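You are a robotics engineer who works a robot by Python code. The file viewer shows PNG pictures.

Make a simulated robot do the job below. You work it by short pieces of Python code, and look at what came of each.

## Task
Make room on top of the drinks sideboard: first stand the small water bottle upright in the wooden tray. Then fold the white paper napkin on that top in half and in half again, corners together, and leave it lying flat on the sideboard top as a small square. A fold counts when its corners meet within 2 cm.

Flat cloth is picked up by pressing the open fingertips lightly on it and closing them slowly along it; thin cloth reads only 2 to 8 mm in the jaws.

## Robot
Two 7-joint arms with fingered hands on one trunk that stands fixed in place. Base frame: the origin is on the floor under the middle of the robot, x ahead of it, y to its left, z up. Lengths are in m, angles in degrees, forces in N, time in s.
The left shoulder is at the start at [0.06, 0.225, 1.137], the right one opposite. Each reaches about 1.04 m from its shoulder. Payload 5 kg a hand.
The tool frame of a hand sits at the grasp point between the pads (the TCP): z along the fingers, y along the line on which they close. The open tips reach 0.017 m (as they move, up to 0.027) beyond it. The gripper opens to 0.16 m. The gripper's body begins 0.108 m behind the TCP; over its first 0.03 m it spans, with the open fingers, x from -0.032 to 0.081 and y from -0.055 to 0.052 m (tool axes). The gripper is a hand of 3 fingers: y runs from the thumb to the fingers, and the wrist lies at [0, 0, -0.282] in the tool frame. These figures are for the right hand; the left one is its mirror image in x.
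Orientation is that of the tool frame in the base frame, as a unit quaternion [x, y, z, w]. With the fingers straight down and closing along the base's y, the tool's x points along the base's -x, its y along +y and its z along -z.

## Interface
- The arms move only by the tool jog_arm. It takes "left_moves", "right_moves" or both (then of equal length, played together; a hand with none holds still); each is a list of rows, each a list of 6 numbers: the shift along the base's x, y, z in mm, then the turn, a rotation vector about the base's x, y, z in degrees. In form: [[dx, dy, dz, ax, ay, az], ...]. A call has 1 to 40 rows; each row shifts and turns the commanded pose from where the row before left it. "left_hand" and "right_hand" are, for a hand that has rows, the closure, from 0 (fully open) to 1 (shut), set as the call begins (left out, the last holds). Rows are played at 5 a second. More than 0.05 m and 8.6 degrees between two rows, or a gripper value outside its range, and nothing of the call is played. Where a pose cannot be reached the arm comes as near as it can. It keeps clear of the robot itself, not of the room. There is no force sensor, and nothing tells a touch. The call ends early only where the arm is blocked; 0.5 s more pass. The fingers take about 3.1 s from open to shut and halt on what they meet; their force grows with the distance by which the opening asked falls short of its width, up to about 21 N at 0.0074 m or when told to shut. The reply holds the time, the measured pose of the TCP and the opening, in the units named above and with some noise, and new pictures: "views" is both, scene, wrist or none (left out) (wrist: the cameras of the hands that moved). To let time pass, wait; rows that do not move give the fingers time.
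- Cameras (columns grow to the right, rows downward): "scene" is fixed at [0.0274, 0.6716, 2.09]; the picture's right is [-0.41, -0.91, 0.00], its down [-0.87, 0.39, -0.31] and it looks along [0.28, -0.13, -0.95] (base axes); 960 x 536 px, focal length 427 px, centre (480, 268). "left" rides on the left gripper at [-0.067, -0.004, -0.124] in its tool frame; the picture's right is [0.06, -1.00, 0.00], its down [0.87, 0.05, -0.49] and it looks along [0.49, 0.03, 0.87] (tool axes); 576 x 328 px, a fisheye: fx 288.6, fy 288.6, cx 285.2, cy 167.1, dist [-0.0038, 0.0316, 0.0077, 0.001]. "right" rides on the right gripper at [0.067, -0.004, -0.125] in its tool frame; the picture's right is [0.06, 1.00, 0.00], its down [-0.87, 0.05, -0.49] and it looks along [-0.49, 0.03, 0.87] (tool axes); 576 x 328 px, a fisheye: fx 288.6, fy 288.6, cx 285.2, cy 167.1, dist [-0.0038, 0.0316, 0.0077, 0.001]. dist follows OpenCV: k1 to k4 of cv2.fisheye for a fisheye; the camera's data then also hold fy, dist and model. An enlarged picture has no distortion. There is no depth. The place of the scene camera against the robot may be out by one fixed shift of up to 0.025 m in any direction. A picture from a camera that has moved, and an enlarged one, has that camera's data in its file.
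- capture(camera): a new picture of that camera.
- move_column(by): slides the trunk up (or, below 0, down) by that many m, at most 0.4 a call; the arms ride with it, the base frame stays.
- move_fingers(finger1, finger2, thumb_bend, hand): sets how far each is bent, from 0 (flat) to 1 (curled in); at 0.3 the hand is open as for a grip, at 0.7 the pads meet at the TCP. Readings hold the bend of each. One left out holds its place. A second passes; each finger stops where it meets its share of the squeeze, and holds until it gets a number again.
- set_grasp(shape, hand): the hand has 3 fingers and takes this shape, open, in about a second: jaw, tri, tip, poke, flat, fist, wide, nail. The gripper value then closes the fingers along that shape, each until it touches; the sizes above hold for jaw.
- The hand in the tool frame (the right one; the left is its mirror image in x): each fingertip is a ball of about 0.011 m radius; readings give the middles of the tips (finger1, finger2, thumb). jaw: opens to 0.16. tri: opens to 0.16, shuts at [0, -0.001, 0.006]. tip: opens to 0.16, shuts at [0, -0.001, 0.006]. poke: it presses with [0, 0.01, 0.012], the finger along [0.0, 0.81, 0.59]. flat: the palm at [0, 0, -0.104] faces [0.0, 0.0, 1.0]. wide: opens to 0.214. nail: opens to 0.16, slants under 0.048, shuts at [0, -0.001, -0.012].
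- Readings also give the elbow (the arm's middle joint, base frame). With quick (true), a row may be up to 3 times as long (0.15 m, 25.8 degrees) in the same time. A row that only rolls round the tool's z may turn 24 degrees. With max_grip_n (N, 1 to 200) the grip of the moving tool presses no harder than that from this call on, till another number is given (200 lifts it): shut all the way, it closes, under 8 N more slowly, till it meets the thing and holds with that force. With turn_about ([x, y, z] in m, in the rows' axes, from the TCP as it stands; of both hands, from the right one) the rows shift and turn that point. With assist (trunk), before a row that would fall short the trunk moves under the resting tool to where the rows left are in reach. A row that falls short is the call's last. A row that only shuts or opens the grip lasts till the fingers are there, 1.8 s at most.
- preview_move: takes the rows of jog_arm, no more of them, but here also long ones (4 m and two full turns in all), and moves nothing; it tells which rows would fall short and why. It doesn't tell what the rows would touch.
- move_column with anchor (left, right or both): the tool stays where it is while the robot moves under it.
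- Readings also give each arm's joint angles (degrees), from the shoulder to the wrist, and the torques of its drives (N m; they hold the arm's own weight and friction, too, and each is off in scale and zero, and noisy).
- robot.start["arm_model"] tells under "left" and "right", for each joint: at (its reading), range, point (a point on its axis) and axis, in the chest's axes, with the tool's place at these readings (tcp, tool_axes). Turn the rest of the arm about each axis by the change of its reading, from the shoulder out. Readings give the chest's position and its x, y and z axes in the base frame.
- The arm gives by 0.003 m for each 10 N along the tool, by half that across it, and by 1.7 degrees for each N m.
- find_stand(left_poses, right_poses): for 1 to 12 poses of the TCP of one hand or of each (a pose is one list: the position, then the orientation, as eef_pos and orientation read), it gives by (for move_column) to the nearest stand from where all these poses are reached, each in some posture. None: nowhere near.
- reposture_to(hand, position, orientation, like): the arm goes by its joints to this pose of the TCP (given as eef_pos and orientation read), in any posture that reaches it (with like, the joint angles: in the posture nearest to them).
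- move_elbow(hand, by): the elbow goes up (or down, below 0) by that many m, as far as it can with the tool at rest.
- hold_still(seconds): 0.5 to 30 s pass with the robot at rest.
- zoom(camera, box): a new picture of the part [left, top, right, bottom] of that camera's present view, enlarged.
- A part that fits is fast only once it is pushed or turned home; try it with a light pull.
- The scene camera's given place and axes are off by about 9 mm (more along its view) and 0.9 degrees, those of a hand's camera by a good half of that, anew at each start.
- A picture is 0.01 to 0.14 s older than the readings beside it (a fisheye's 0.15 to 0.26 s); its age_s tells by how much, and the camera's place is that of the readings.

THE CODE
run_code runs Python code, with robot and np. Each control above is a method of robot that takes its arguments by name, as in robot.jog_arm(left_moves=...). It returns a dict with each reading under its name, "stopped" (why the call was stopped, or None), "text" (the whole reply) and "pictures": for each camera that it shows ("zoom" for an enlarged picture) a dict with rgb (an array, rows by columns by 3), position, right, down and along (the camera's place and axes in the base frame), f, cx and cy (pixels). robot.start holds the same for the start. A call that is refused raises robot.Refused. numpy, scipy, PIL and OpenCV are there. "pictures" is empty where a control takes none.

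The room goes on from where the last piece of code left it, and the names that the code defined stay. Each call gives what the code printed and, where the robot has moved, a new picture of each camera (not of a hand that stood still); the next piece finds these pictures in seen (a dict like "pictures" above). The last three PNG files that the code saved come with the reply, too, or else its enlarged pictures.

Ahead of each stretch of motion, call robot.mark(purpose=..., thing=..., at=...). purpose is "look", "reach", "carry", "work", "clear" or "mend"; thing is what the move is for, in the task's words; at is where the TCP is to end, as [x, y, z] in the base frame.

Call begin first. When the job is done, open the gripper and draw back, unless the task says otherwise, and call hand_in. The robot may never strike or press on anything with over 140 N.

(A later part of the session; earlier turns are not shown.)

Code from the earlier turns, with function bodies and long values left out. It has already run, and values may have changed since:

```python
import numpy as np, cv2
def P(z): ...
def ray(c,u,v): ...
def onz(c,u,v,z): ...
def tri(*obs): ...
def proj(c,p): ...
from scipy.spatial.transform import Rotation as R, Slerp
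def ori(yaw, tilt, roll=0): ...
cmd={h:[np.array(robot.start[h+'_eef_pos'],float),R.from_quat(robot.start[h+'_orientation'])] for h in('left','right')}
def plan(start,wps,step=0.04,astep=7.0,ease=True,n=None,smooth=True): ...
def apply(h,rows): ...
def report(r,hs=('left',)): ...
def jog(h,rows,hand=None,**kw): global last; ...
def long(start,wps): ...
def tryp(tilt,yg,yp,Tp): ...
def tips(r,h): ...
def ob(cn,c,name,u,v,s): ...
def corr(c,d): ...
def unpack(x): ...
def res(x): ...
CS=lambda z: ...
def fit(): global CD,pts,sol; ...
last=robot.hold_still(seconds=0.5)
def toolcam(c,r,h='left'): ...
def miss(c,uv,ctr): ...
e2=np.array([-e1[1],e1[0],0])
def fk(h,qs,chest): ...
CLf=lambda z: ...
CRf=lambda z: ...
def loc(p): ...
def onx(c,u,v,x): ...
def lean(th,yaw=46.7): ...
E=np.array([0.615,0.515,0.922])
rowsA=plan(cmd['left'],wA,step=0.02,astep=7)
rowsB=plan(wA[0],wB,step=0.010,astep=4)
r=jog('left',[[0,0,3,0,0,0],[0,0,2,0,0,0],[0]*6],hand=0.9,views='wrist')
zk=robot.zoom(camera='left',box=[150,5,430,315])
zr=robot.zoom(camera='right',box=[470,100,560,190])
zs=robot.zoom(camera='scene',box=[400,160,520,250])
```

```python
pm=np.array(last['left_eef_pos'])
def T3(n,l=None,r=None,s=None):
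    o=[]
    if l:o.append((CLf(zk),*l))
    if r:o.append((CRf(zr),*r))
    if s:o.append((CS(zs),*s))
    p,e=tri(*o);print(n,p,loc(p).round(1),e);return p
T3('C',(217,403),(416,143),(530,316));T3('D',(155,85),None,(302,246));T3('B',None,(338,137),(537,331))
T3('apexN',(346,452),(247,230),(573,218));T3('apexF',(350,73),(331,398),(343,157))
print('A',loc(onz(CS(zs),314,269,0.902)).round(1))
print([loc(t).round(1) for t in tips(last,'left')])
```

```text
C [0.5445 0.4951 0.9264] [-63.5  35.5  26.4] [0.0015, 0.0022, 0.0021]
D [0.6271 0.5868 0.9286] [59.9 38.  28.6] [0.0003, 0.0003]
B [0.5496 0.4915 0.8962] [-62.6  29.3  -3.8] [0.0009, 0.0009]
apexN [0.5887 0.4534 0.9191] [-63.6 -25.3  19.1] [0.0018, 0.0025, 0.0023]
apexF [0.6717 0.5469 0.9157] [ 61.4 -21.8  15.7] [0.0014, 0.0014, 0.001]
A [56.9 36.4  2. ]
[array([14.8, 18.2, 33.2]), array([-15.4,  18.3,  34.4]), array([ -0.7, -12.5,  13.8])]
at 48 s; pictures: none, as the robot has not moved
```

```python
fm=np.array([0,0.0185,0.006])
def at_f(p,Rr,fm=fm): return (np.array(p)-Rr.apply(fm),Rr)
f0=cmd['left'][0]+cmd['left'][1].apply(fm)
f1=f0-0.002*e2; f1[2]=0.9145
wp=[at_f(f0+(f1-f0)*k,lean(38*(1-k)**1.2-3*k)) for k in (0.08,0.22,0.38,0.54,0.70,0.84,0.94,1.0)]
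for p,q in wp: print((p+q.apply([0,-0.019,0.004]))[2].round(4),end=' ')
robot.mark(purpose='work',thing='white paper napkin',at=[float(x) for x in wp[-1][0]])
r=jog('left',long(cmd['left'],wp));print(tips(r,'left').round(4))
last=robot.move_fingers(thumb_bend=0.54,hand='left');report(last);print(tips(last,'left').round(4))
zk=robot.zoom(camera='left',box=[150,5,430,315])
zr=robot.zoom(camera='right',box=[470,100,560,190])
zs=robot.zoom(camera='scene',box=[400,160,520,250])
```

```text
0.9127 0.9139 0.9153 0.9166 0.9178 0.9185 0.9186 0.9185 t 50.4 stopped None chest [-0.0004, -0.0009, 1.137]
left pos [0.6165 0.5145 0.9215] err mm [0.1 0.8 0. ] ang [-0.06  0.15  0.22] open 0.0155 bend [0.66, 0.66, 0.66]
  tips [[-0.0146, 0.0192, 0.007], [0.0154, 0.0187, 0.0057], [-0.0005, -0.0193, 0.0046]]
  q [64.1, 64.3, 81.8, 81.0, -115.8, 108.1, 116.8] tau [-7.23, -37.96, 14.26, -1.41, 0.14, 0.17, -0.02] elbow [0.2536, 0.5732, 1.1894]
[[0.6127 0.538  0.9135]
 [0.5925 0.5158 0.9149]
 [0.6311 0.5015 0.9179]]
t 51.3 stopped None chest [-0.0005, -0.0009, 1.137]
left pos [0.6165 0.5144 0.9217] err mm [0.1 0.7 0.2] ang [-0.06  0.15  0.22] open 0.049 bend [0.66, 0.66, 0.55]
  tips [[-0.0146, 0.0192, 0.007], [0.0154, 0.0187, 0.0057], [0.0002, -0.0438, 0.0047]]
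  q [64.0, 64.3, 81.7, 80.9, -115.8, 108.2, 116.7] tau [-6.68, -37.99, 14.35, -1.17, 0.09, 0.07, 0.01] elbow [0.2536, 0.5732, 1.1894]
[[0.6127 0.5379 0.9137]
 [0.5925 0.5157 0.9151]
 [0.6485 0.4842 0.9192]]
at 51 s; pictures: scene, left, 119_zoom.png, 120_zoom.png, 121_zoom.png
```

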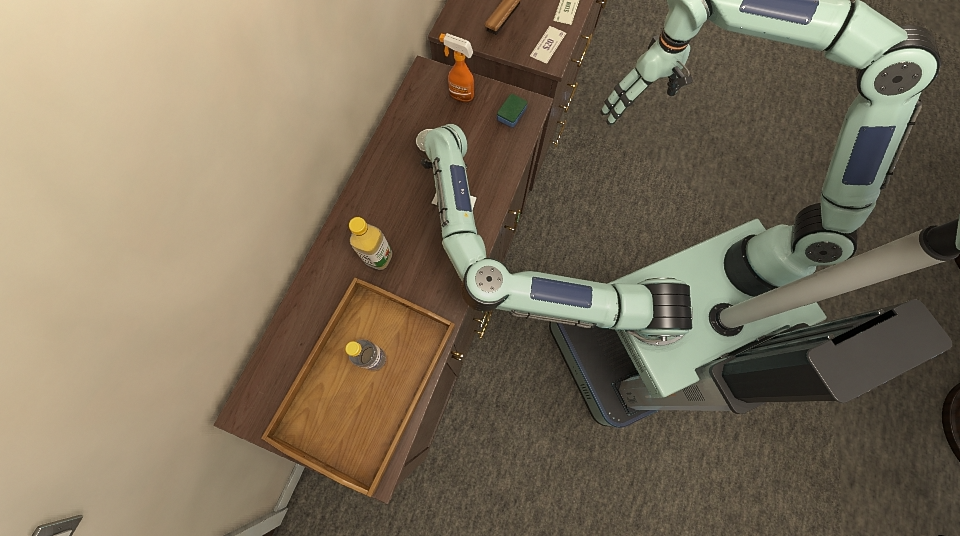

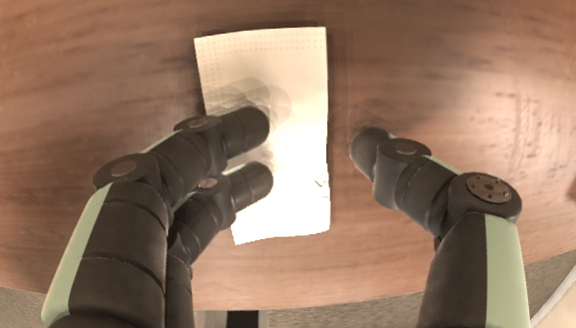

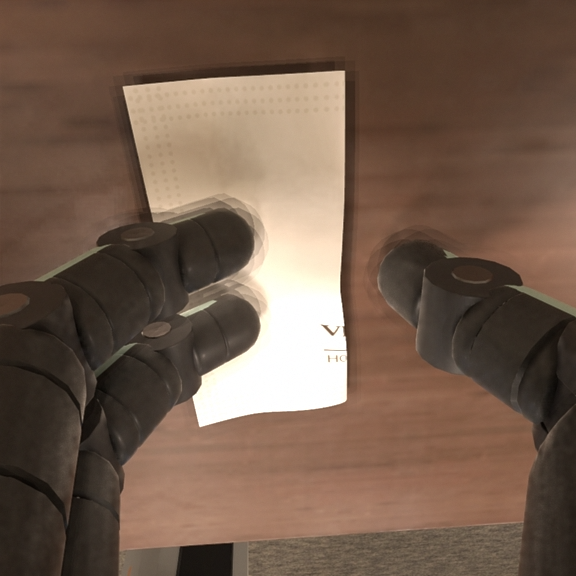

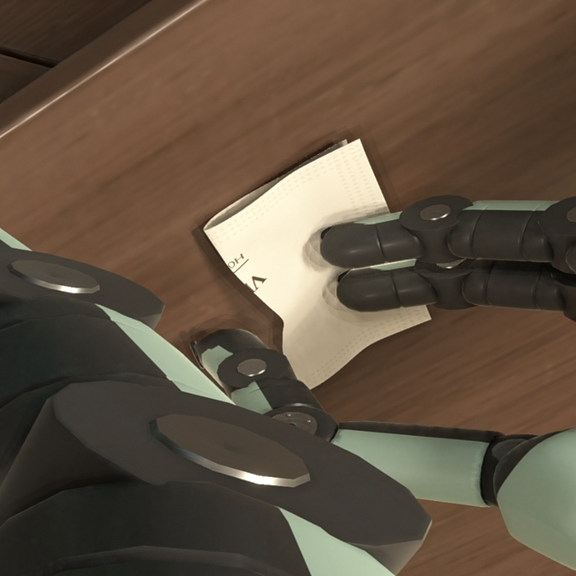

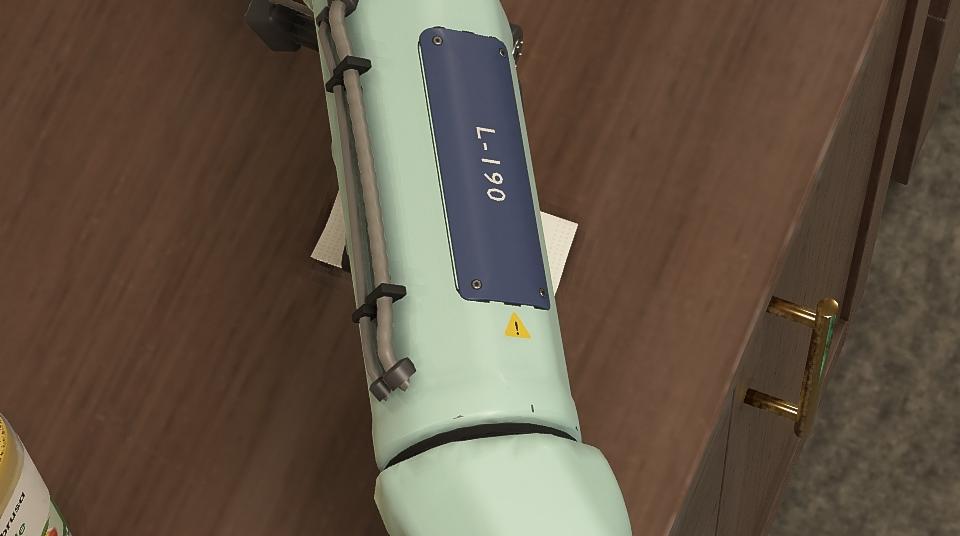

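```python
pm=np.array(last['left_eef_pos'])
T3('C',(199,427),(360,138));T3('D',(122,86),(431,319),(311,257));T3('apexN',(346,402),(204,230),(578,224));T3('hump',(341,285),(282,318))
robot.mark(purpose='work',thing='white paper napkin',at=[float(x) for x in cmd['left'][0]-0.035*e2])
r=jog('left',[[0,0,4,0,0,0],[0,0,7,0,0,0],[0,0,6,0,0,0],[0,0,3,0,0,0]],views='wrist');print(tips(r,'left').round(4))
zk=robot.zoom(camera='left',box=[150,5,430,315])
zr=robot.zoom(camera='right',box=[470,100,560,190])
zs=robot.zoom(camera='scene',box=[400,160,520,250])
```

```text
C [0.5452 0.4891 0.9081] [-67.3  34.7   8.1] [0.0016, 0.0016]
D [0.6308 0.5835 0.9044] [60.2 36.9  4.4] [0.0023, 0.0015, 0.0013]
apexN [0.5931 0.4487 0.9035] [-63.9 -27.9   3.5] [0.0018, 0.0016, 0.0017]
hump [0.6305 0.4968 0.914 ] [ -3.2 -22.3  14. ] [0.0003, 0.0003]
t 52.4 stopped None chest [-0.0005, -0.001, 1.137]
left pos [0.6161 0.514  0.9418] err mm [-0.3  0.3  0.3] ang [-0.06  0.15  0.22] open 0.0492 bend [0.66, 0.66, 0.55]
  tips [[-0.0146, 0.0192, 0.007], [0.0154, 0.0187, 0.0057], [0.0002, -0.0438, 0.0047]]
  q [63.6, 62.3, 81.9, 80.2, -114.4, 109.2, 115.8] tau [-6.95, -38.0, 14.06, -1.86, 0.15, 0.15, 0.0] elbow [0.2515, 0.5737, 1.2035]
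[[0.6123 0.5375 0.9338]
 [0.5921 0.5153 0.9352]
 [0.6481 0.4838 0.9393]]
at 52 s; pictures: scene, left, 124_zoom.png, 125_zoom.png, 126_zoom.png
```

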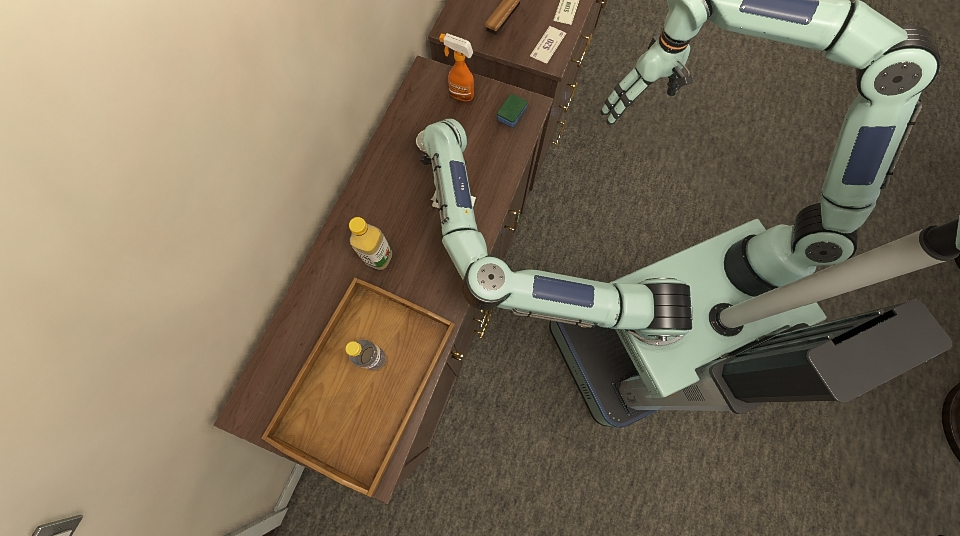

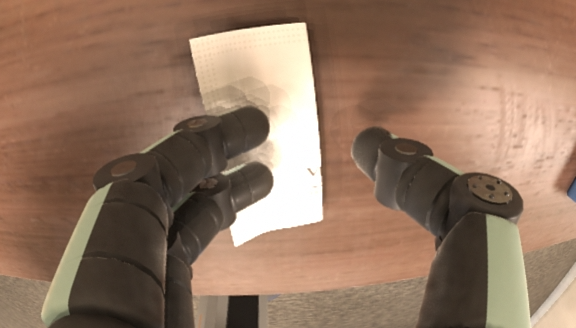

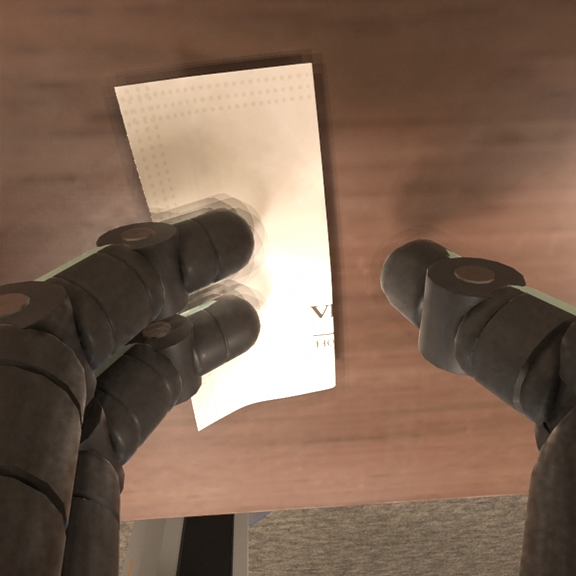

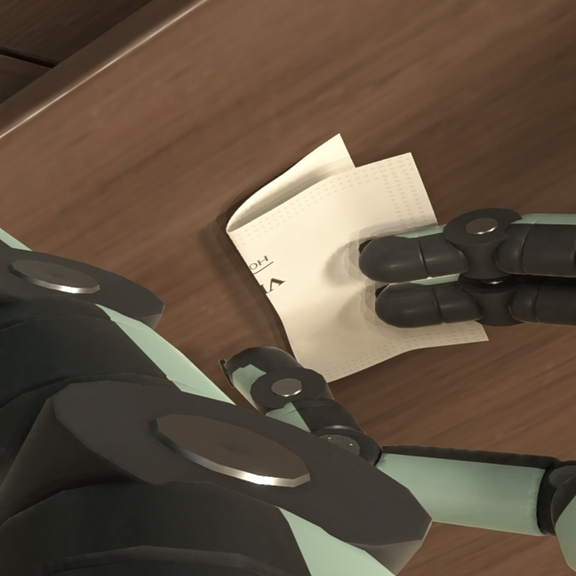

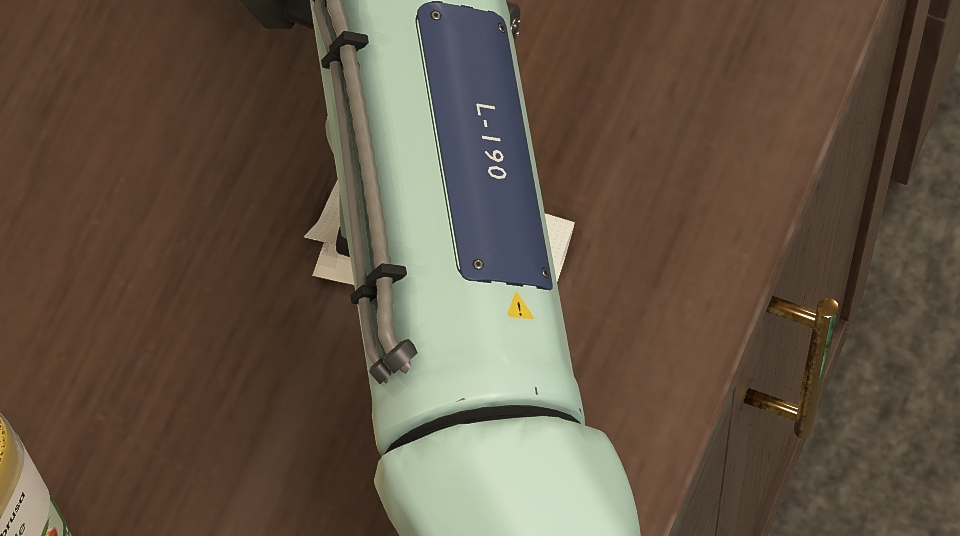

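```python
pm=np.array(last['left_eef_pos'])
T3('C',(199,431),(411,152));T3('D',(114,86),(488,340),(304,236));aN=T3('apexN',(336,386),(227,231),(574,222));T3('mid',(329,235),(283,322))
print('A',loc(onz(CS(zs),312,276,0.901)).round(1),'B',loc(onz(CRf(zr),339,133,0.901)).round(1))
print('apexF',[loc(onz(CLf(zk),312,63,z)).round(1) for z in (0.905,0.91,0.915)])
zr2=robot.zoom(camera='right',box=[497,115,537,155])
```

```text
C [0.5451 0.4893 0.9304] [-66.6  34.8  30.4] [0.0021, 0.0021]
D [0.6298 0.5843 0.9293] [60.6 38.1 29.3] [0.0026, 0.0019, 0.0015]
apexN [0.5904 0.4512 0.9123] [-63.4 -24.3  12.3] [0.0021, 0.0021, 0.0023]
mid [0.6348 0.5037 0.9095] [  5.3 -20.7   9.5] [0.0001, 0.0001]
A [57.4 43.8  1. ] B [-69.1  31.1   1. ]
apexF [array([ 62.2, -16.2,   5. ]), array([ 62.3, -15.6,  10. ]), array([ 62.4, -15. ,  15. ])]
at 52 s; pictures: 128_zoom.png
```

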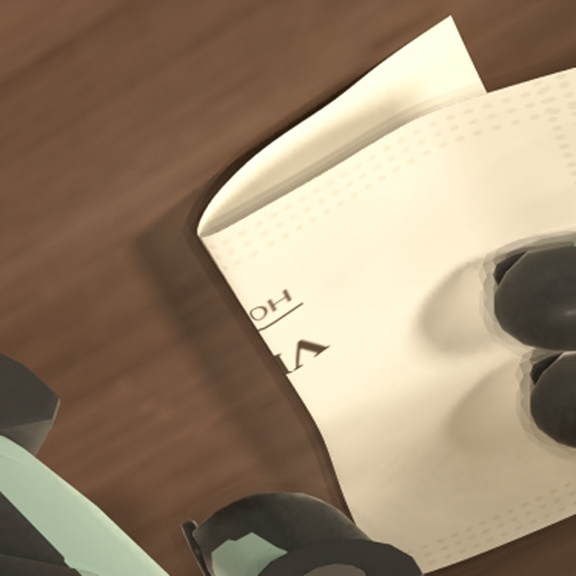

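```python
robot.mark(purpose='work',thing='white paper napkin',at=[float(x) for x in cmd['left'][0]*[1,1,0]+[0,0,0.914]])
last=robot.move_fingers(thumb_bend=0.672,hand='left');report(last)
p0=cmd['left'][0].copy();Rq=lean(4)
wp=[(p0*[1,1,0]+[0,0,z],lean(th)) for z,th in((0.938,-2),(0.932,0),(0.926,2),(0.921,3),(0.917,3),(0.9145,3),(0.9145,3),(0.9145,3))]
r=jog('left',long(cmd['left'],wp),views='wrist');print(tips(r,'left').round(4))
zk=robot.zoom(camera='left',box=[150,5,430,315])
zr=robot.zoom(camera='right',box=[485,105,555,175])
```

```text
t 53.3 stopped None chest [-0.0005, -0.0009, 1.137]
left pos [0.6161 0.5139 0.9413] err mm [-0.3  0.2 -0.2] ang [-0.06  0.15  0.22] open 0.0252 bend [0.66, 0.66, 0.67]
  tips [[-0.0146, 0.0192, 0.007], [0.0154, 0.0187, 0.0057], [-0.0002, -0.018, 0.0047]]
  q [63.6, 62.4, 81.9, 80.2, -114.4, 109.2, 115.7] tau [-6.82, -38.3, 14.34, -1.52, 0.07, 0.09, 0.01] elbow [0.2514, 0.5706, 1.2022]
t 55.4 stopped None chest [-0.001, 0.0004, 1.1366]
left pos [0.6157 0.5141 0.9196] err mm [-0.7  0.4  5.1] ang [-0.4  -0.22  0.12] open 0.0246 bend [0.66, 0.66, 0.67]
  tips [[-0.0146, 0.0192, 0.007], [0.0154, 0.0187, 0.0057], [-0.0002, -0.018, 0.0047]]
  q [59.5, 62.4, 76.1, 78.3, -116.5, 110.5, 116.0] tau [-5.41, -32.72, 9.92, -1.02, 0.1, 0.17, -0.03] elbow [0.276, 0.5598, 1.203]
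[[0.6115 0.5381 0.9134]
 [0.5913 0.5158 0.9148]
 [0.6288 0.5021 0.9141]]
at 55 s; pictures: scene, left, 131_zoom.png, 132_zoom.png
```

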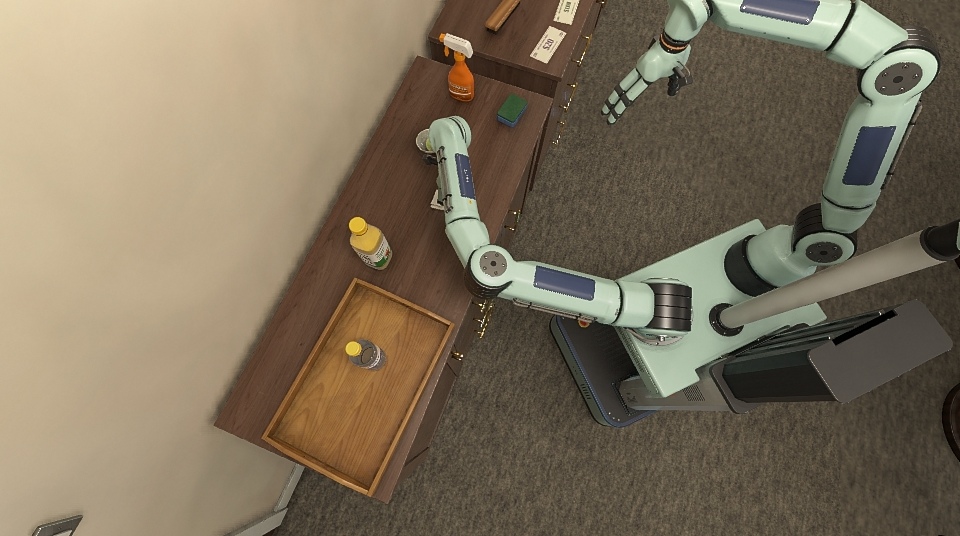

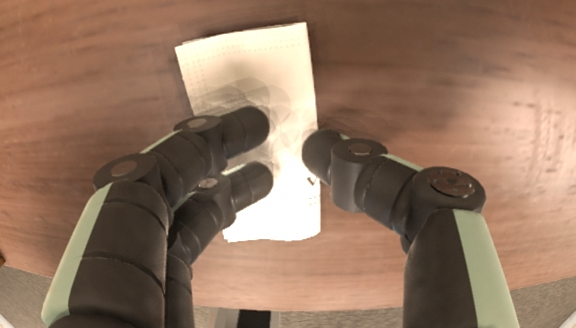

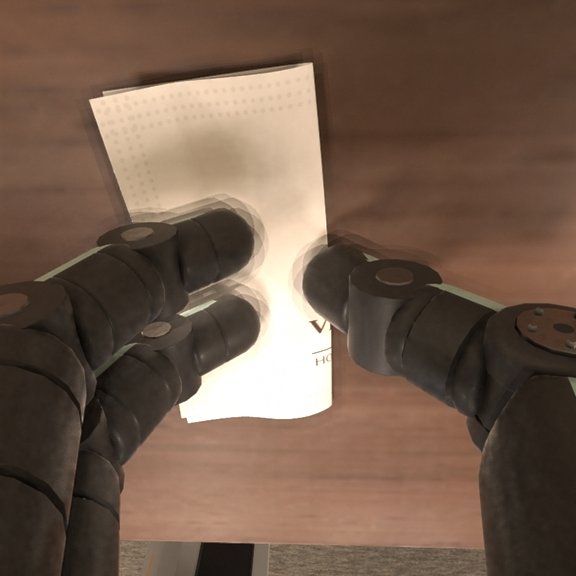

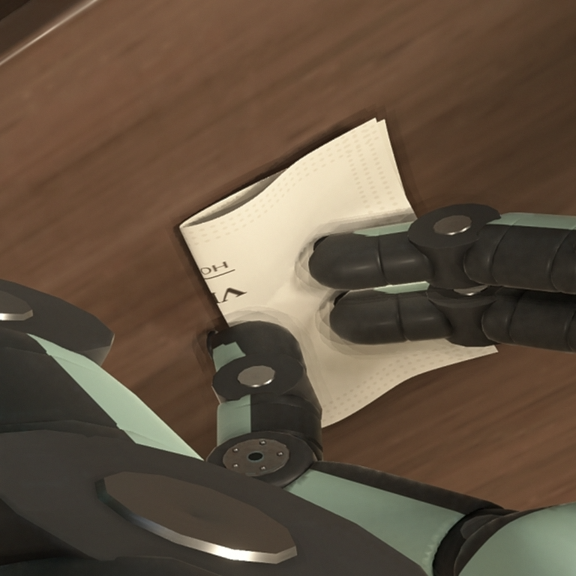

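```python
fm=np.array([0,0.019,0.006])
f0=cmd['left'][0]+cmd['left'][1].apply(fm);f1=f0.copy();f1[2]=0.9125
wp=[at_f(f1,lean(th),fm) for th in (-1,-7,-11)]
r=jog('left',long(cmd['left'],wp))
last=robot.move_fingers(thumb_bend=0.705,hand='left');report(last)
f2=f1.copy();f2[2]=0.909
wp=[at_f(f1,lean(th),fm) for th in (-7,-2,3)]+[at_f(f2,lean(5),fm)]*4
r=jog('left',long(cmd['left'],wp),views='wrist');print(tips(r,'left').round(4))
zk=robot.zoom(camera='left',box=[150,5,430,315])
zr=robot.zoom(camera='right',box=[485,105,555,175])
```

```text
t 56.5 stopped None chest [0.0008, 0.0002, 1.1343]
left pos [0.6156 0.5146 0.9223] err mm [ 0.5 -0.3  0.3] ang [ 0.05 -0.11 -0.05] open 0.0252 bend [0.66, 0.66, 0.67]
  tips [[-0.0146, 0.0192, 0.007], [0.0154, 0.0187, 0.0057], [0.0002, -0.0185, 0.0053]]
  q [69.8, 66.8, 87.6, 84.0, -112.8, 102.8, 117.5] tau [-6.22, -37.26, 15.14, -0.6, 0.27, -0.1, -0.02] elbow [0.2218, 0.5915, 1.1654]
t 57.4 stopped None chest [0.0005, 0.0004, 1.1343]
left pos [0.6152 0.5151 0.9225] err mm [0.1 0.2 0.5] ang [ 0.04 -0.1   0.05] open 0.0191 bend [0.66, 0.66, 0.7]
  tips [[-0.0146, 0.0192, 0.007], [0.0154, 0.0187, 0.0057], [-0.0001, -0.0119, 0.0043]]
  q [69.9, 66.8, 87.6, 83.9, -112.8, 102.9, 117.4] tau [-6.11, -37.62, 14.61, -0.26, 0.16, -0.03, 0.03] elbow [0.2218, 0.5915, 1.1654]
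t 59.3 stopped None chest [-0.0003, -0.001, 1.1347]
left pos [0.616  0.5145 0.9204] err mm [-0.5  0.9  7.1] ang [-0.32 -0.43  0.12] open 0.0193 bend [0.66, 0.66, 0.7]
  tips [[-0.0146, 0.0192, 0.007], [0.0154, 0.0187, 0.0057], [-0.0001, -0.0119, 0.0043]]
  q [58.1, 61.5, 74.2, 77.5, -116.5, 111.5, 115.6] tau [-4.56, -31.03, 8.38, -0.78, 0.1, 0.3, -0.02] elbow [0.2815, 0.5546, 1.2078]
[[0.6116 0.5386 0.9149]
 [0.5915 0.5163 0.9162]
 [0.6245 0.5067 0.9152]]
at 59 s; pictures: scene, left, 137_zoom.png, 138_zoom.png
```

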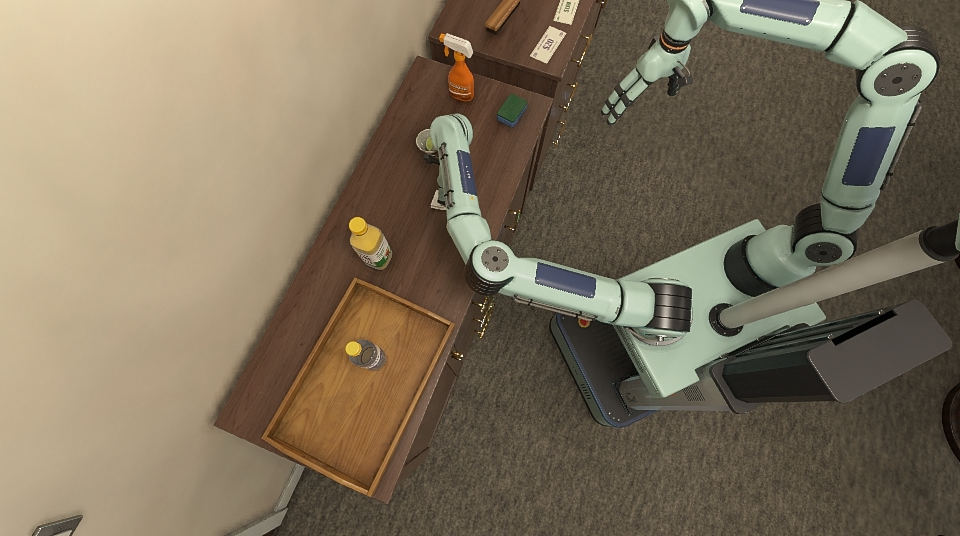

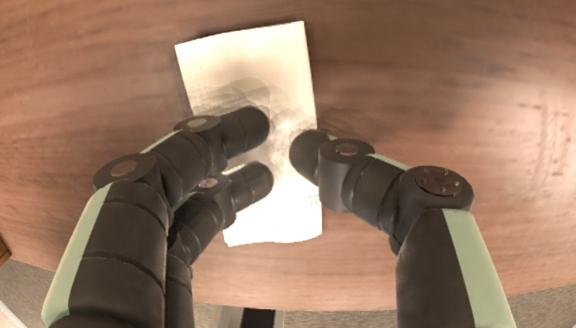

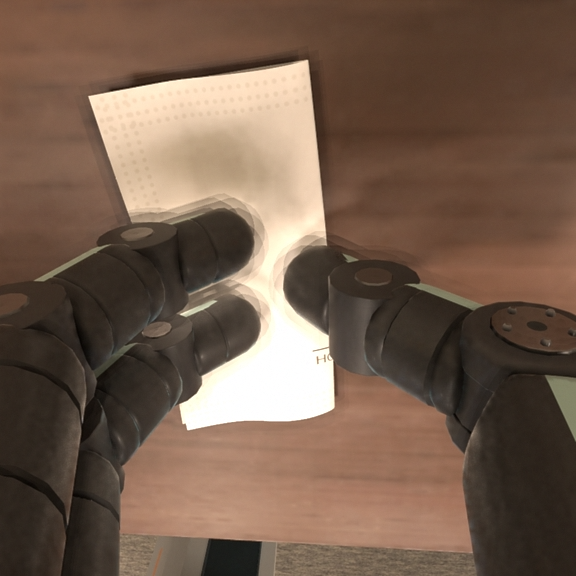

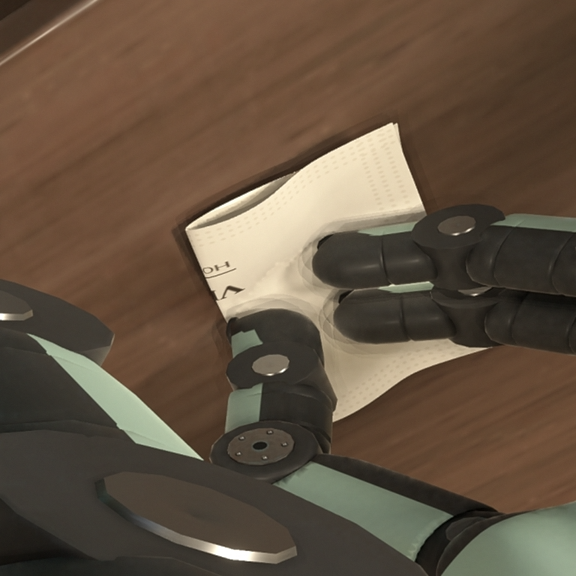

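```python
p0=cmd['left'][0].copy()
wp=[(p0*[1,1,0]+[0,0,z],lean(th)) for z,th in((0.919,4),(0.927,2),(0.936,1),(0.944,0),(0.948,0))]
robot.mark(purpose='clear',thing='white paper napkin',at=[float(x) for x in wp[-1][0]])
r=jog('left',long(cmd['left'],wp),views='wrist');print(tips(r,'left').round(4))
zk=robot.zoom(camera='left',box=[150,5,430,315])
zr=robot.zoom(camera='right',box=[485,105,555,175])
zs=robot.zoom(camera='scene',box=[400,160,520,250])
```

```text
t 60.7 stopped None chest [0.0008, 0.0003, 1.1365]
left pos [0.6169 0.5158 0.9473] err mm [ 0.4  2.2 -0.7] ang [0.11 0.05 0.22] open 0.0192 bend [0.66, 0.66, 0.7]
  tips [[-0.0146, 0.0192, 0.007], [0.0154, 0.0187, 0.0057], [-0.0001, -0.0119, 0.0043]]
  q [61.1, 60.8, 79.2, 78.4, -115.0, 111.3, 114.6] tau [-7.34, -39.51, 13.82, -2.42, 0.1, 0.2, -0.02] elbow [0.266, 0.5637, 1.217]
[[0.6128 0.5396 0.9403]
 [0.5927 0.5173 0.9416]
 [0.6257 0.5078 0.943 ]]
at 61 s; pictures: scene, left, 141_zoom.png, 142_zoom.png, 143_zoom.png
```

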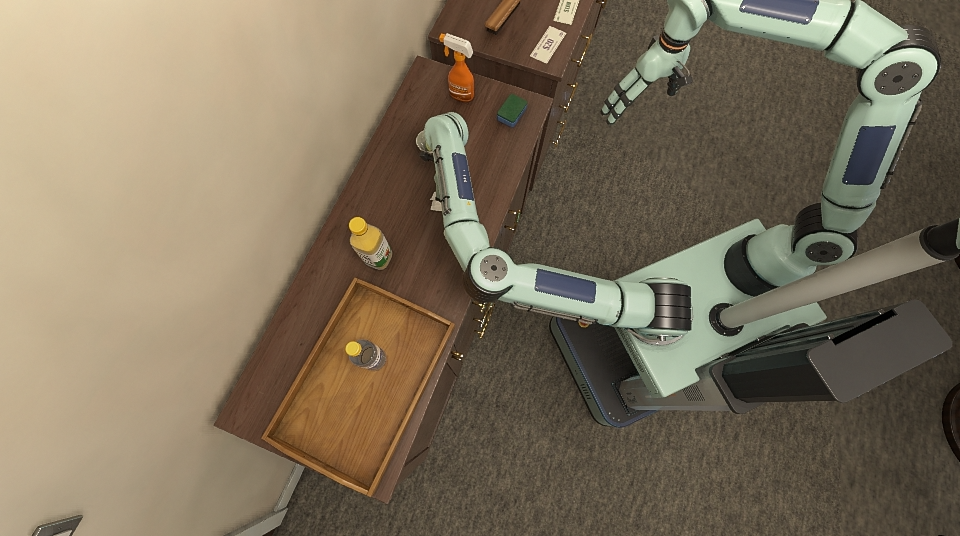

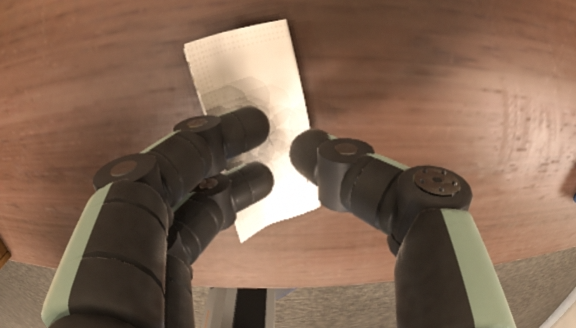

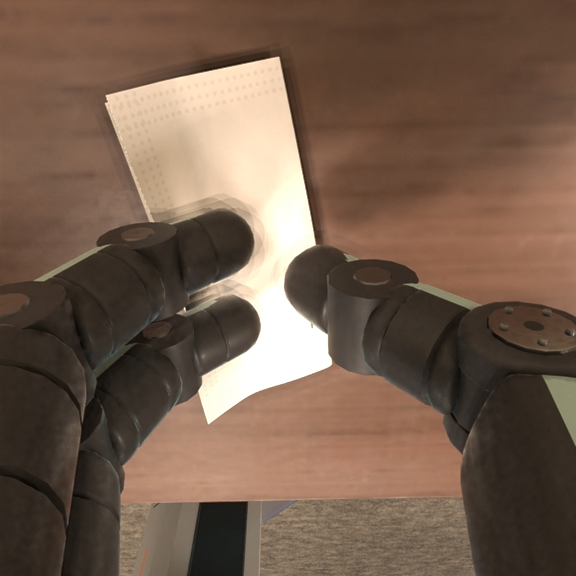

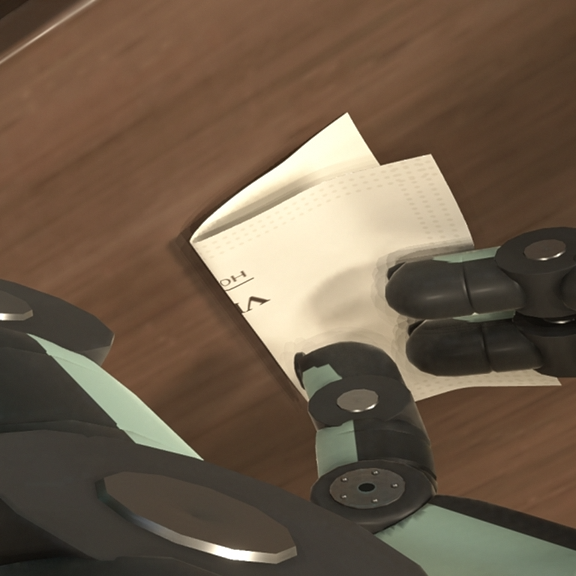

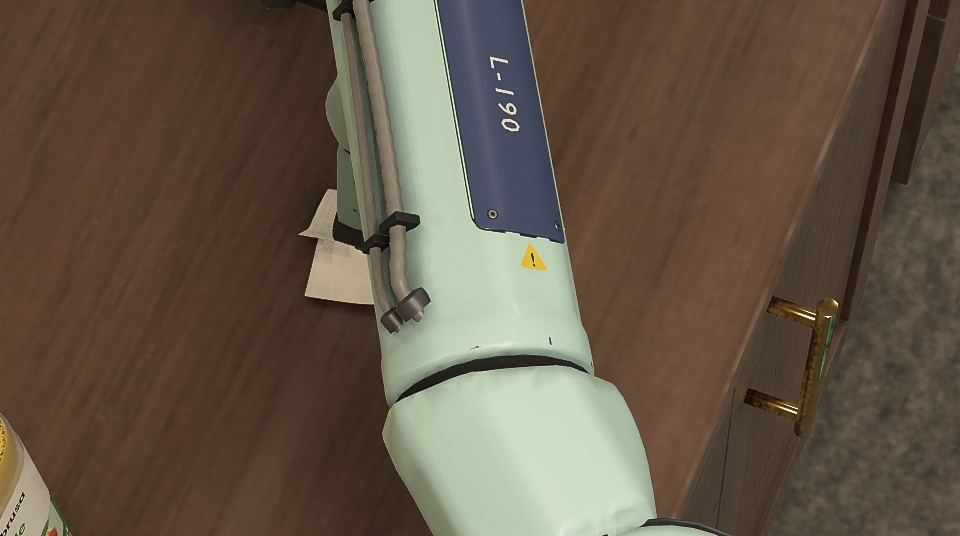

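```python
pm=np.array(last['left_eef_pos'])
T3('C',(208,424),(431,154));T3('D',(106,95),(560,385),(299,235));aN=T3('apexN',(331,365),(190,240));T3('apexF',(279,57),None,(327,189))
T3('A',(105,102),None,(305,295));print('B',loc(onz(CRf(zr),347,112,0.901)).round(1))
print([loc(t).round(1) for t in tips(last,'left')])
zr2=robot.zoom(camera='right',box=[500,112,545,157])
```

```text
C [0.5482 0.4897 0.935 ] [-66.1  32.2  35. ] [0.0016, 0.0016]
D [0.6272 0.5871 0.9391] [59.  41.3 39.1] [0.002, 0.0016, 0.0006]
apexN [0.5909 0.4558 0.9056] [-61.5 -22.1   5.6] [0.0013, 0.0013]
apexF [0.6645 0.5605 0.9053] [65.2 -4.1  5.3] [0.0002, 0.0002]
A [0.6133 0.594  0.9046] [54.5 56.2  4.6] [0.0007, 0.0007]
B [-69.2  35.4   1. ]
[array([14.6, 19.2, 40.3]), array([-15.4,  18.7,  41.6]), array([  0.1, -11.9,  43. ])]
at 61 s; pictures: 145_zoom.png
```

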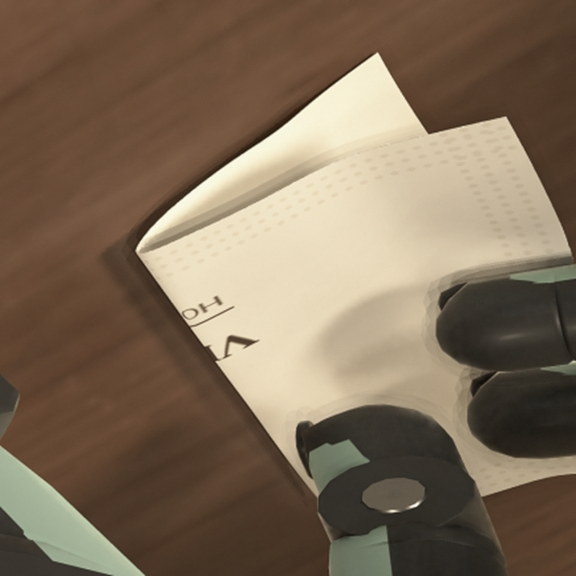

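```python
aN=np.array([0.5909,0.4558,0.9]);aF=np.array([0.6645,0.5605,0.9])
def frame(aN,aF):
    u=(aF-aN)/np.linalg.norm(aF-aN);return (aN+aF)/2,u,np.array([-u[1],u[0],0]),np.degrees(np.arctan2(u[1],u[0]))
M,u1,u2,hd=frame(aN,aF)
def press_pose(S,inside,z,along=0):
    yaw=hd-90+np.degrees(np.arctan2(0.015,S));Rr=ori(yaw,0)
    mid=np.array([-0.0075,-0.0005,0.0055])
    p=M+inside*u2+along*u1-Rr.apply(mid);p[2]=z
    return p,Rr
ph,Rh=press_pose(0.10,0.007,0.972)
p0=cmd['left'][0].copy()
robot.mark(purpose='reach',thing='white paper napkin',at=[float(x) for x in ph*[1,1,0]+[0,0,0.915]])
rows=plan(cmd['left'],[(p0+[0,0,0.026],ori(42,0)),(ph+[0,0,0.006],ori(-10,0)),(ph,Rh)],step=0.013,astep=8)
t=robot.preview_move(left_moves=rows)['text'];print(len(rows),t)
if t.startswith('every'):
    r=jog('left',rows,hand=0.51,views='wrist');print(tips(r,'left').round(4))
    zk=robot.zoom(camera='left',box=[150,5,430,245])
    zr=robot.zoom(camera='right',box=[485,105,555,175])
    zs=robot.zoom(camera='scene',box=[400,160,520,250])
```

```text
13 every row is in reach
left fingertips at the last pose, as now bent (base frame): [[0.637, 0.527, 0.965], [0.611, 0.541, 0.966], [0.61, 0.506, 0.967]]
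t 63.7 stopped None chest [0.0004, -0.0001, 1.1396]
left pos [0.6158 0.5165 0.9738] err mm [0.3 0.5 1.8] ang [ 0.11 -0.03 -0.25] open 0.0774 bend [0.5, 0.51, 0.51]
  tips [[-0.015, 0.0499, 0.0062], [0.0154, 0.0486, 0.007], [-0.0007, -0.0516, 0.0054]]
  q [59.7, 55.3, 74.0, 77.6, -106.4, 107.1, 41.2] tau [-7.2, -37.96, 13.26, -3.61, 0.12, -0.01, 0.02] elbow [0.2646, 0.5552, 1.2528]
[[0.6517 0.5543 0.9677]
 [0.624  0.5668 0.9669]
 [0.5931 0.4701 0.9683]]
at 64 s; pictures: scene, left, 148_zoom.png, 149_zoom.png, 150_zoom.png
```

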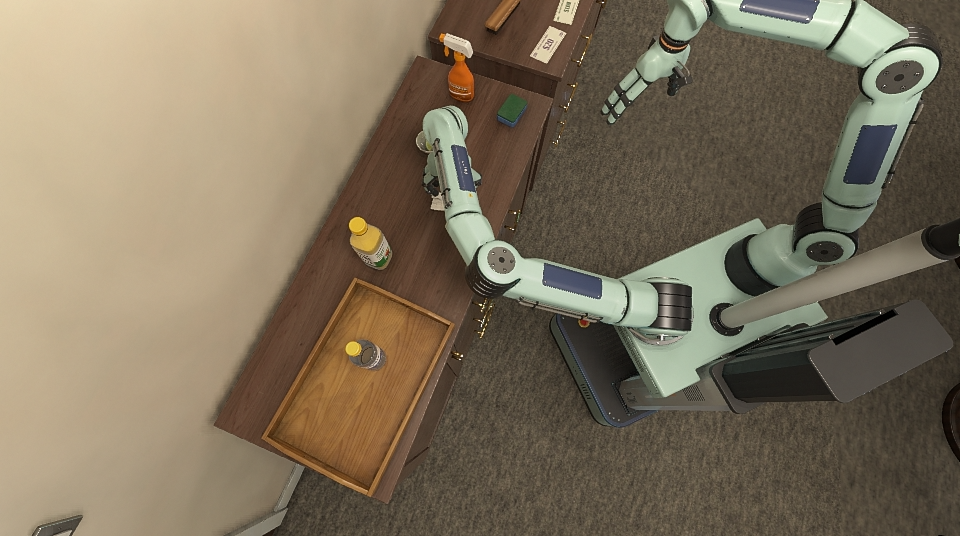

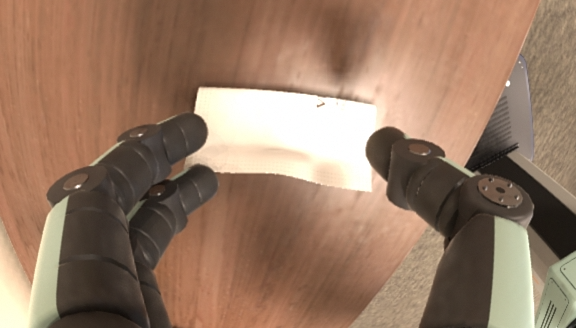

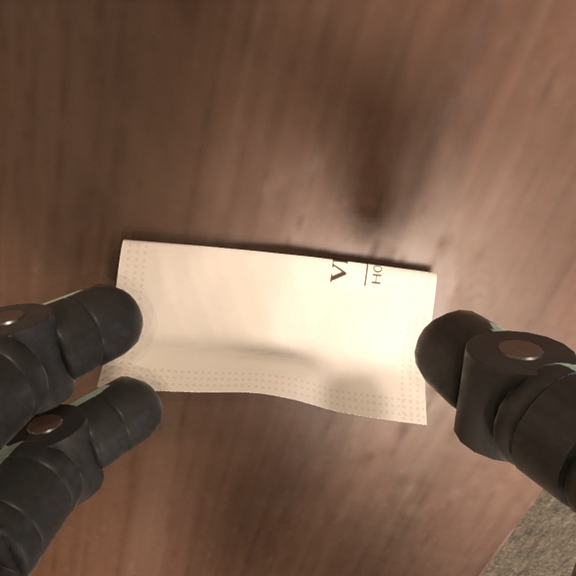

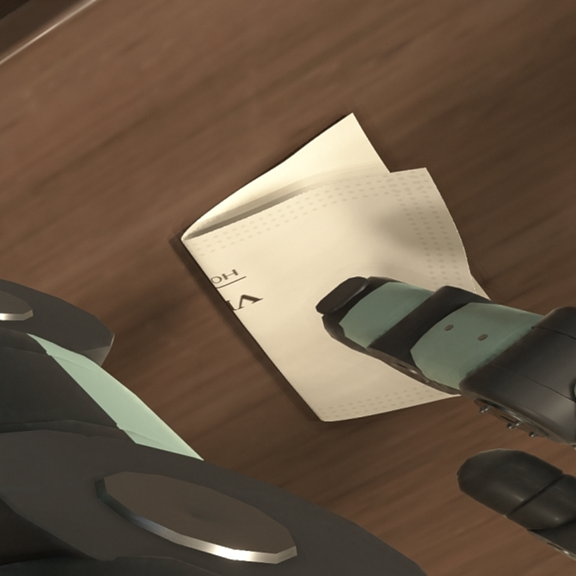

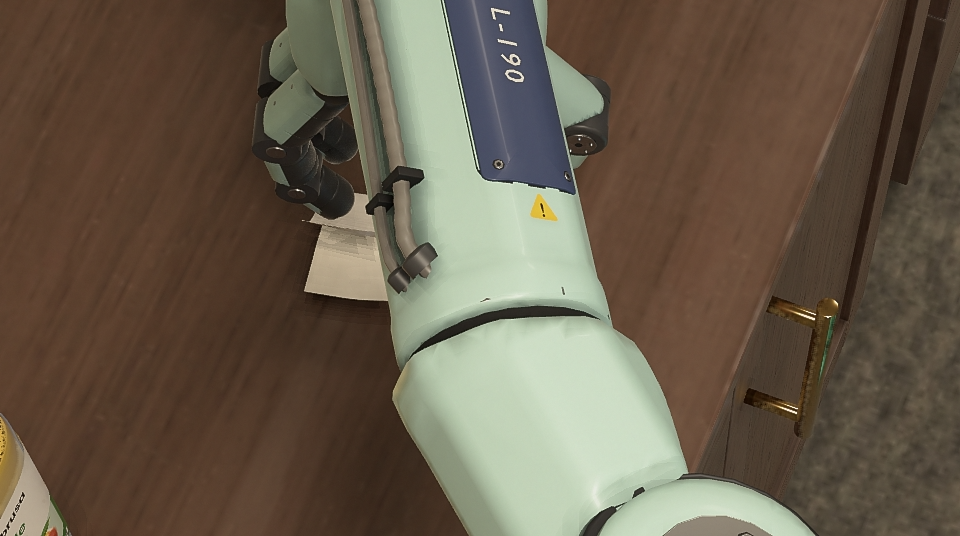

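```python
pm=np.array(last['left_eef_pos'])
T3('C',(427,425),(426,167));aN=T3('apexN',(436,273),(181,236));aF=T3('apexF',(123,239),(321,421))
aN[2]=aF[2]=0.9
M,u1,u2,hd=frame(aN,aF);print(M,hd)
pp,Rh=press_pose(0.10,0.007,0.9135)
robot.mark(purpose='work',thing='white paper napkin',at=[float(x) for x in pp])
Rh=R.from_rotvec(np.radians(0.5)*Rh.apply([-1,0,0]))*Rh
rows=plan(cmd['left'],[(pp+[0,0,0.035],Rh),(pp+[0,0,0.010],Rh)],step=0.012)+[[0,0,-4,0,0,0],[0,0,-3,0,0,0],[0,0,-3,0,0,0]]+[[0]*6]*5
r=jog('left',rows,views='wrist');print(tips(r,'left').round(4))
zk=robot.zoom(camera='left',box=[130,5,450,245])
zr=robot.zoom(camera='right',box=[485,105,555,175])
```

```text
C [0.5514 0.4874 0.9388] [-65.3  27.   38.8] [0.0025, 0.0025]
apexN [0.59   0.4573 0.9012] [-60.8 -21.7   1.2] [0.0025, 0.0025]
apexF [0.6646 0.5589 0.8993] [64.3 -6.5 -0.7] [0.0021, 0.0021]
[0.6273 0.5081 0.9   ] 53.71194999530922
t 66.7 stopped None chest [-0.0007, 0.0005, 1.1359]
left pos [0.6159 0.5174 0.9176] err mm [0.6 1.2 4.1] ang [ 0.17 -0.15  0.1 ] open 0.0778 bend [0.5, 0.51, 0.51]
  tips [[-0.0143, 0.049, 0.0074], [0.0152, 0.0487, 0.0073], [-0.0007, -0.0516, 0.0054]]
  q [61.1, 59.7, 73.6, 80.1, -109.7, 103.5, 44.3] tau [-5.41, -32.27, 10.51, -1.41, 0.08, -0.26, 0.07] elbow [0.2641, 0.5646, 1.2182]
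[[0.6514 0.5542 0.9108]
 [0.6251 0.5677 0.9109]
 [0.5926 0.4714 0.9116]]
at 67 s; pictures: scene, left, 153_zoom.png, 154_zoom.png
```

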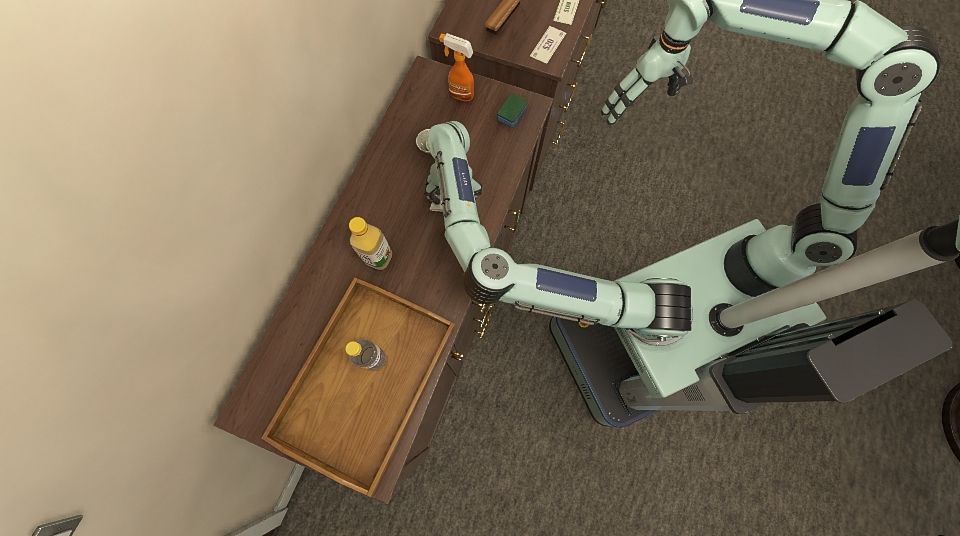

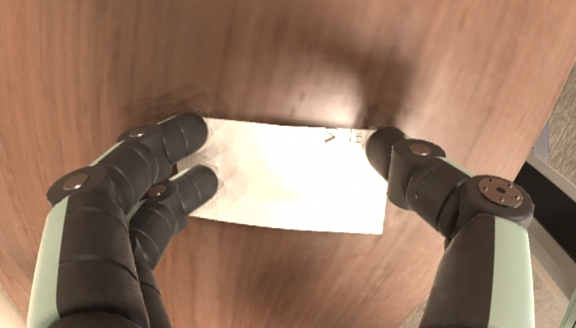

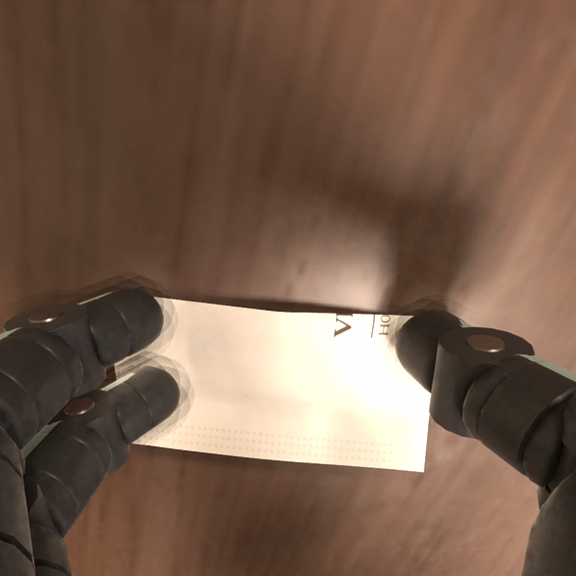

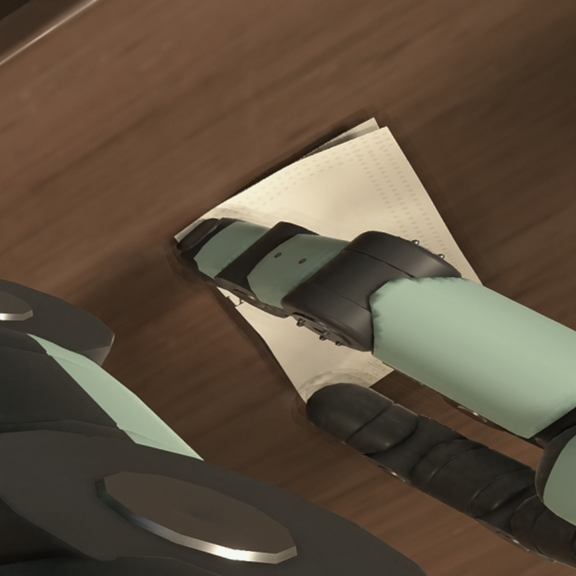

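```python
r=jog('left',[[0,0,7,0,0,0],[0,0,11,0,0,0],[0,0,11,0,0,0],[0,0,8,0,0,0]])
ph,Rh=press_pose(0.054,0.007,0.955)
r=jog('left',plan(cmd['left'],[(ph,Rh)],n=4),hand=0.80,views='wrist');print(tips(r,'left').round(4))
zk=robot.zoom(camera='left',box=[150,5,430,245])
zr=robot.zoom(camera='right',box=[485,105,555,175])
zs=robot.zoom(camera='scene',box=[400,160,520,250])
```

```text
t 68.0 stopped None chest [-0.0007, 0.0013, 1.1352]
left pos [0.6149 0.516  0.9502] err mm [-0.4 -0.2 -0.3] ang [-0.11  0.15  0.1 ] open 0.0788 bend [0.5, 0.5, 0.51]
  tips [[-0.0143, 0.049, 0.0074], [0.0151, 0.0508, 0.0074], [-0.0007, -0.0516, 0.0054]]
  q [60.4, 56.6, 73.7, 79.2, -107.2, 105.2, 42.5] tau [-7.48, -39.19, 13.67, -3.6, 0.09, 0.2, 0.0] elbow [0.264, 0.5565, 1.238]
t 69.3 stopped None chest [0.0003, 0.0004, 1.1364]
left pos [0.6148 0.5164 0.9553] err mm [-0.   1.   0.3] ang [-0.    0.   -0.21] open 0.0362 bend [0.62, 0.61, 0.61]
  tips [[-0.0147, 0.0273, 0.0066], [0.0164, 0.0277, 0.0059], [0.0004, -0.0277, 0.0044]]
  q [60.6, 57.0, 75.0, 78.9, -108.3, 107.0, 48.3] tau [-6.91, -38.92, 13.9, -3.13, 0.07, 0.06, -0.01] elbow [0.2607, 0.5604, 1.2393]
[[0.6383 0.5366 0.9487]
 [0.6094 0.5481 0.9494]
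 [0.6045 0.4907 0.9509]]
at 69 s; pictures: scene, left, 158_zoom.png, 159_zoom.png, 160_zoom.png
```

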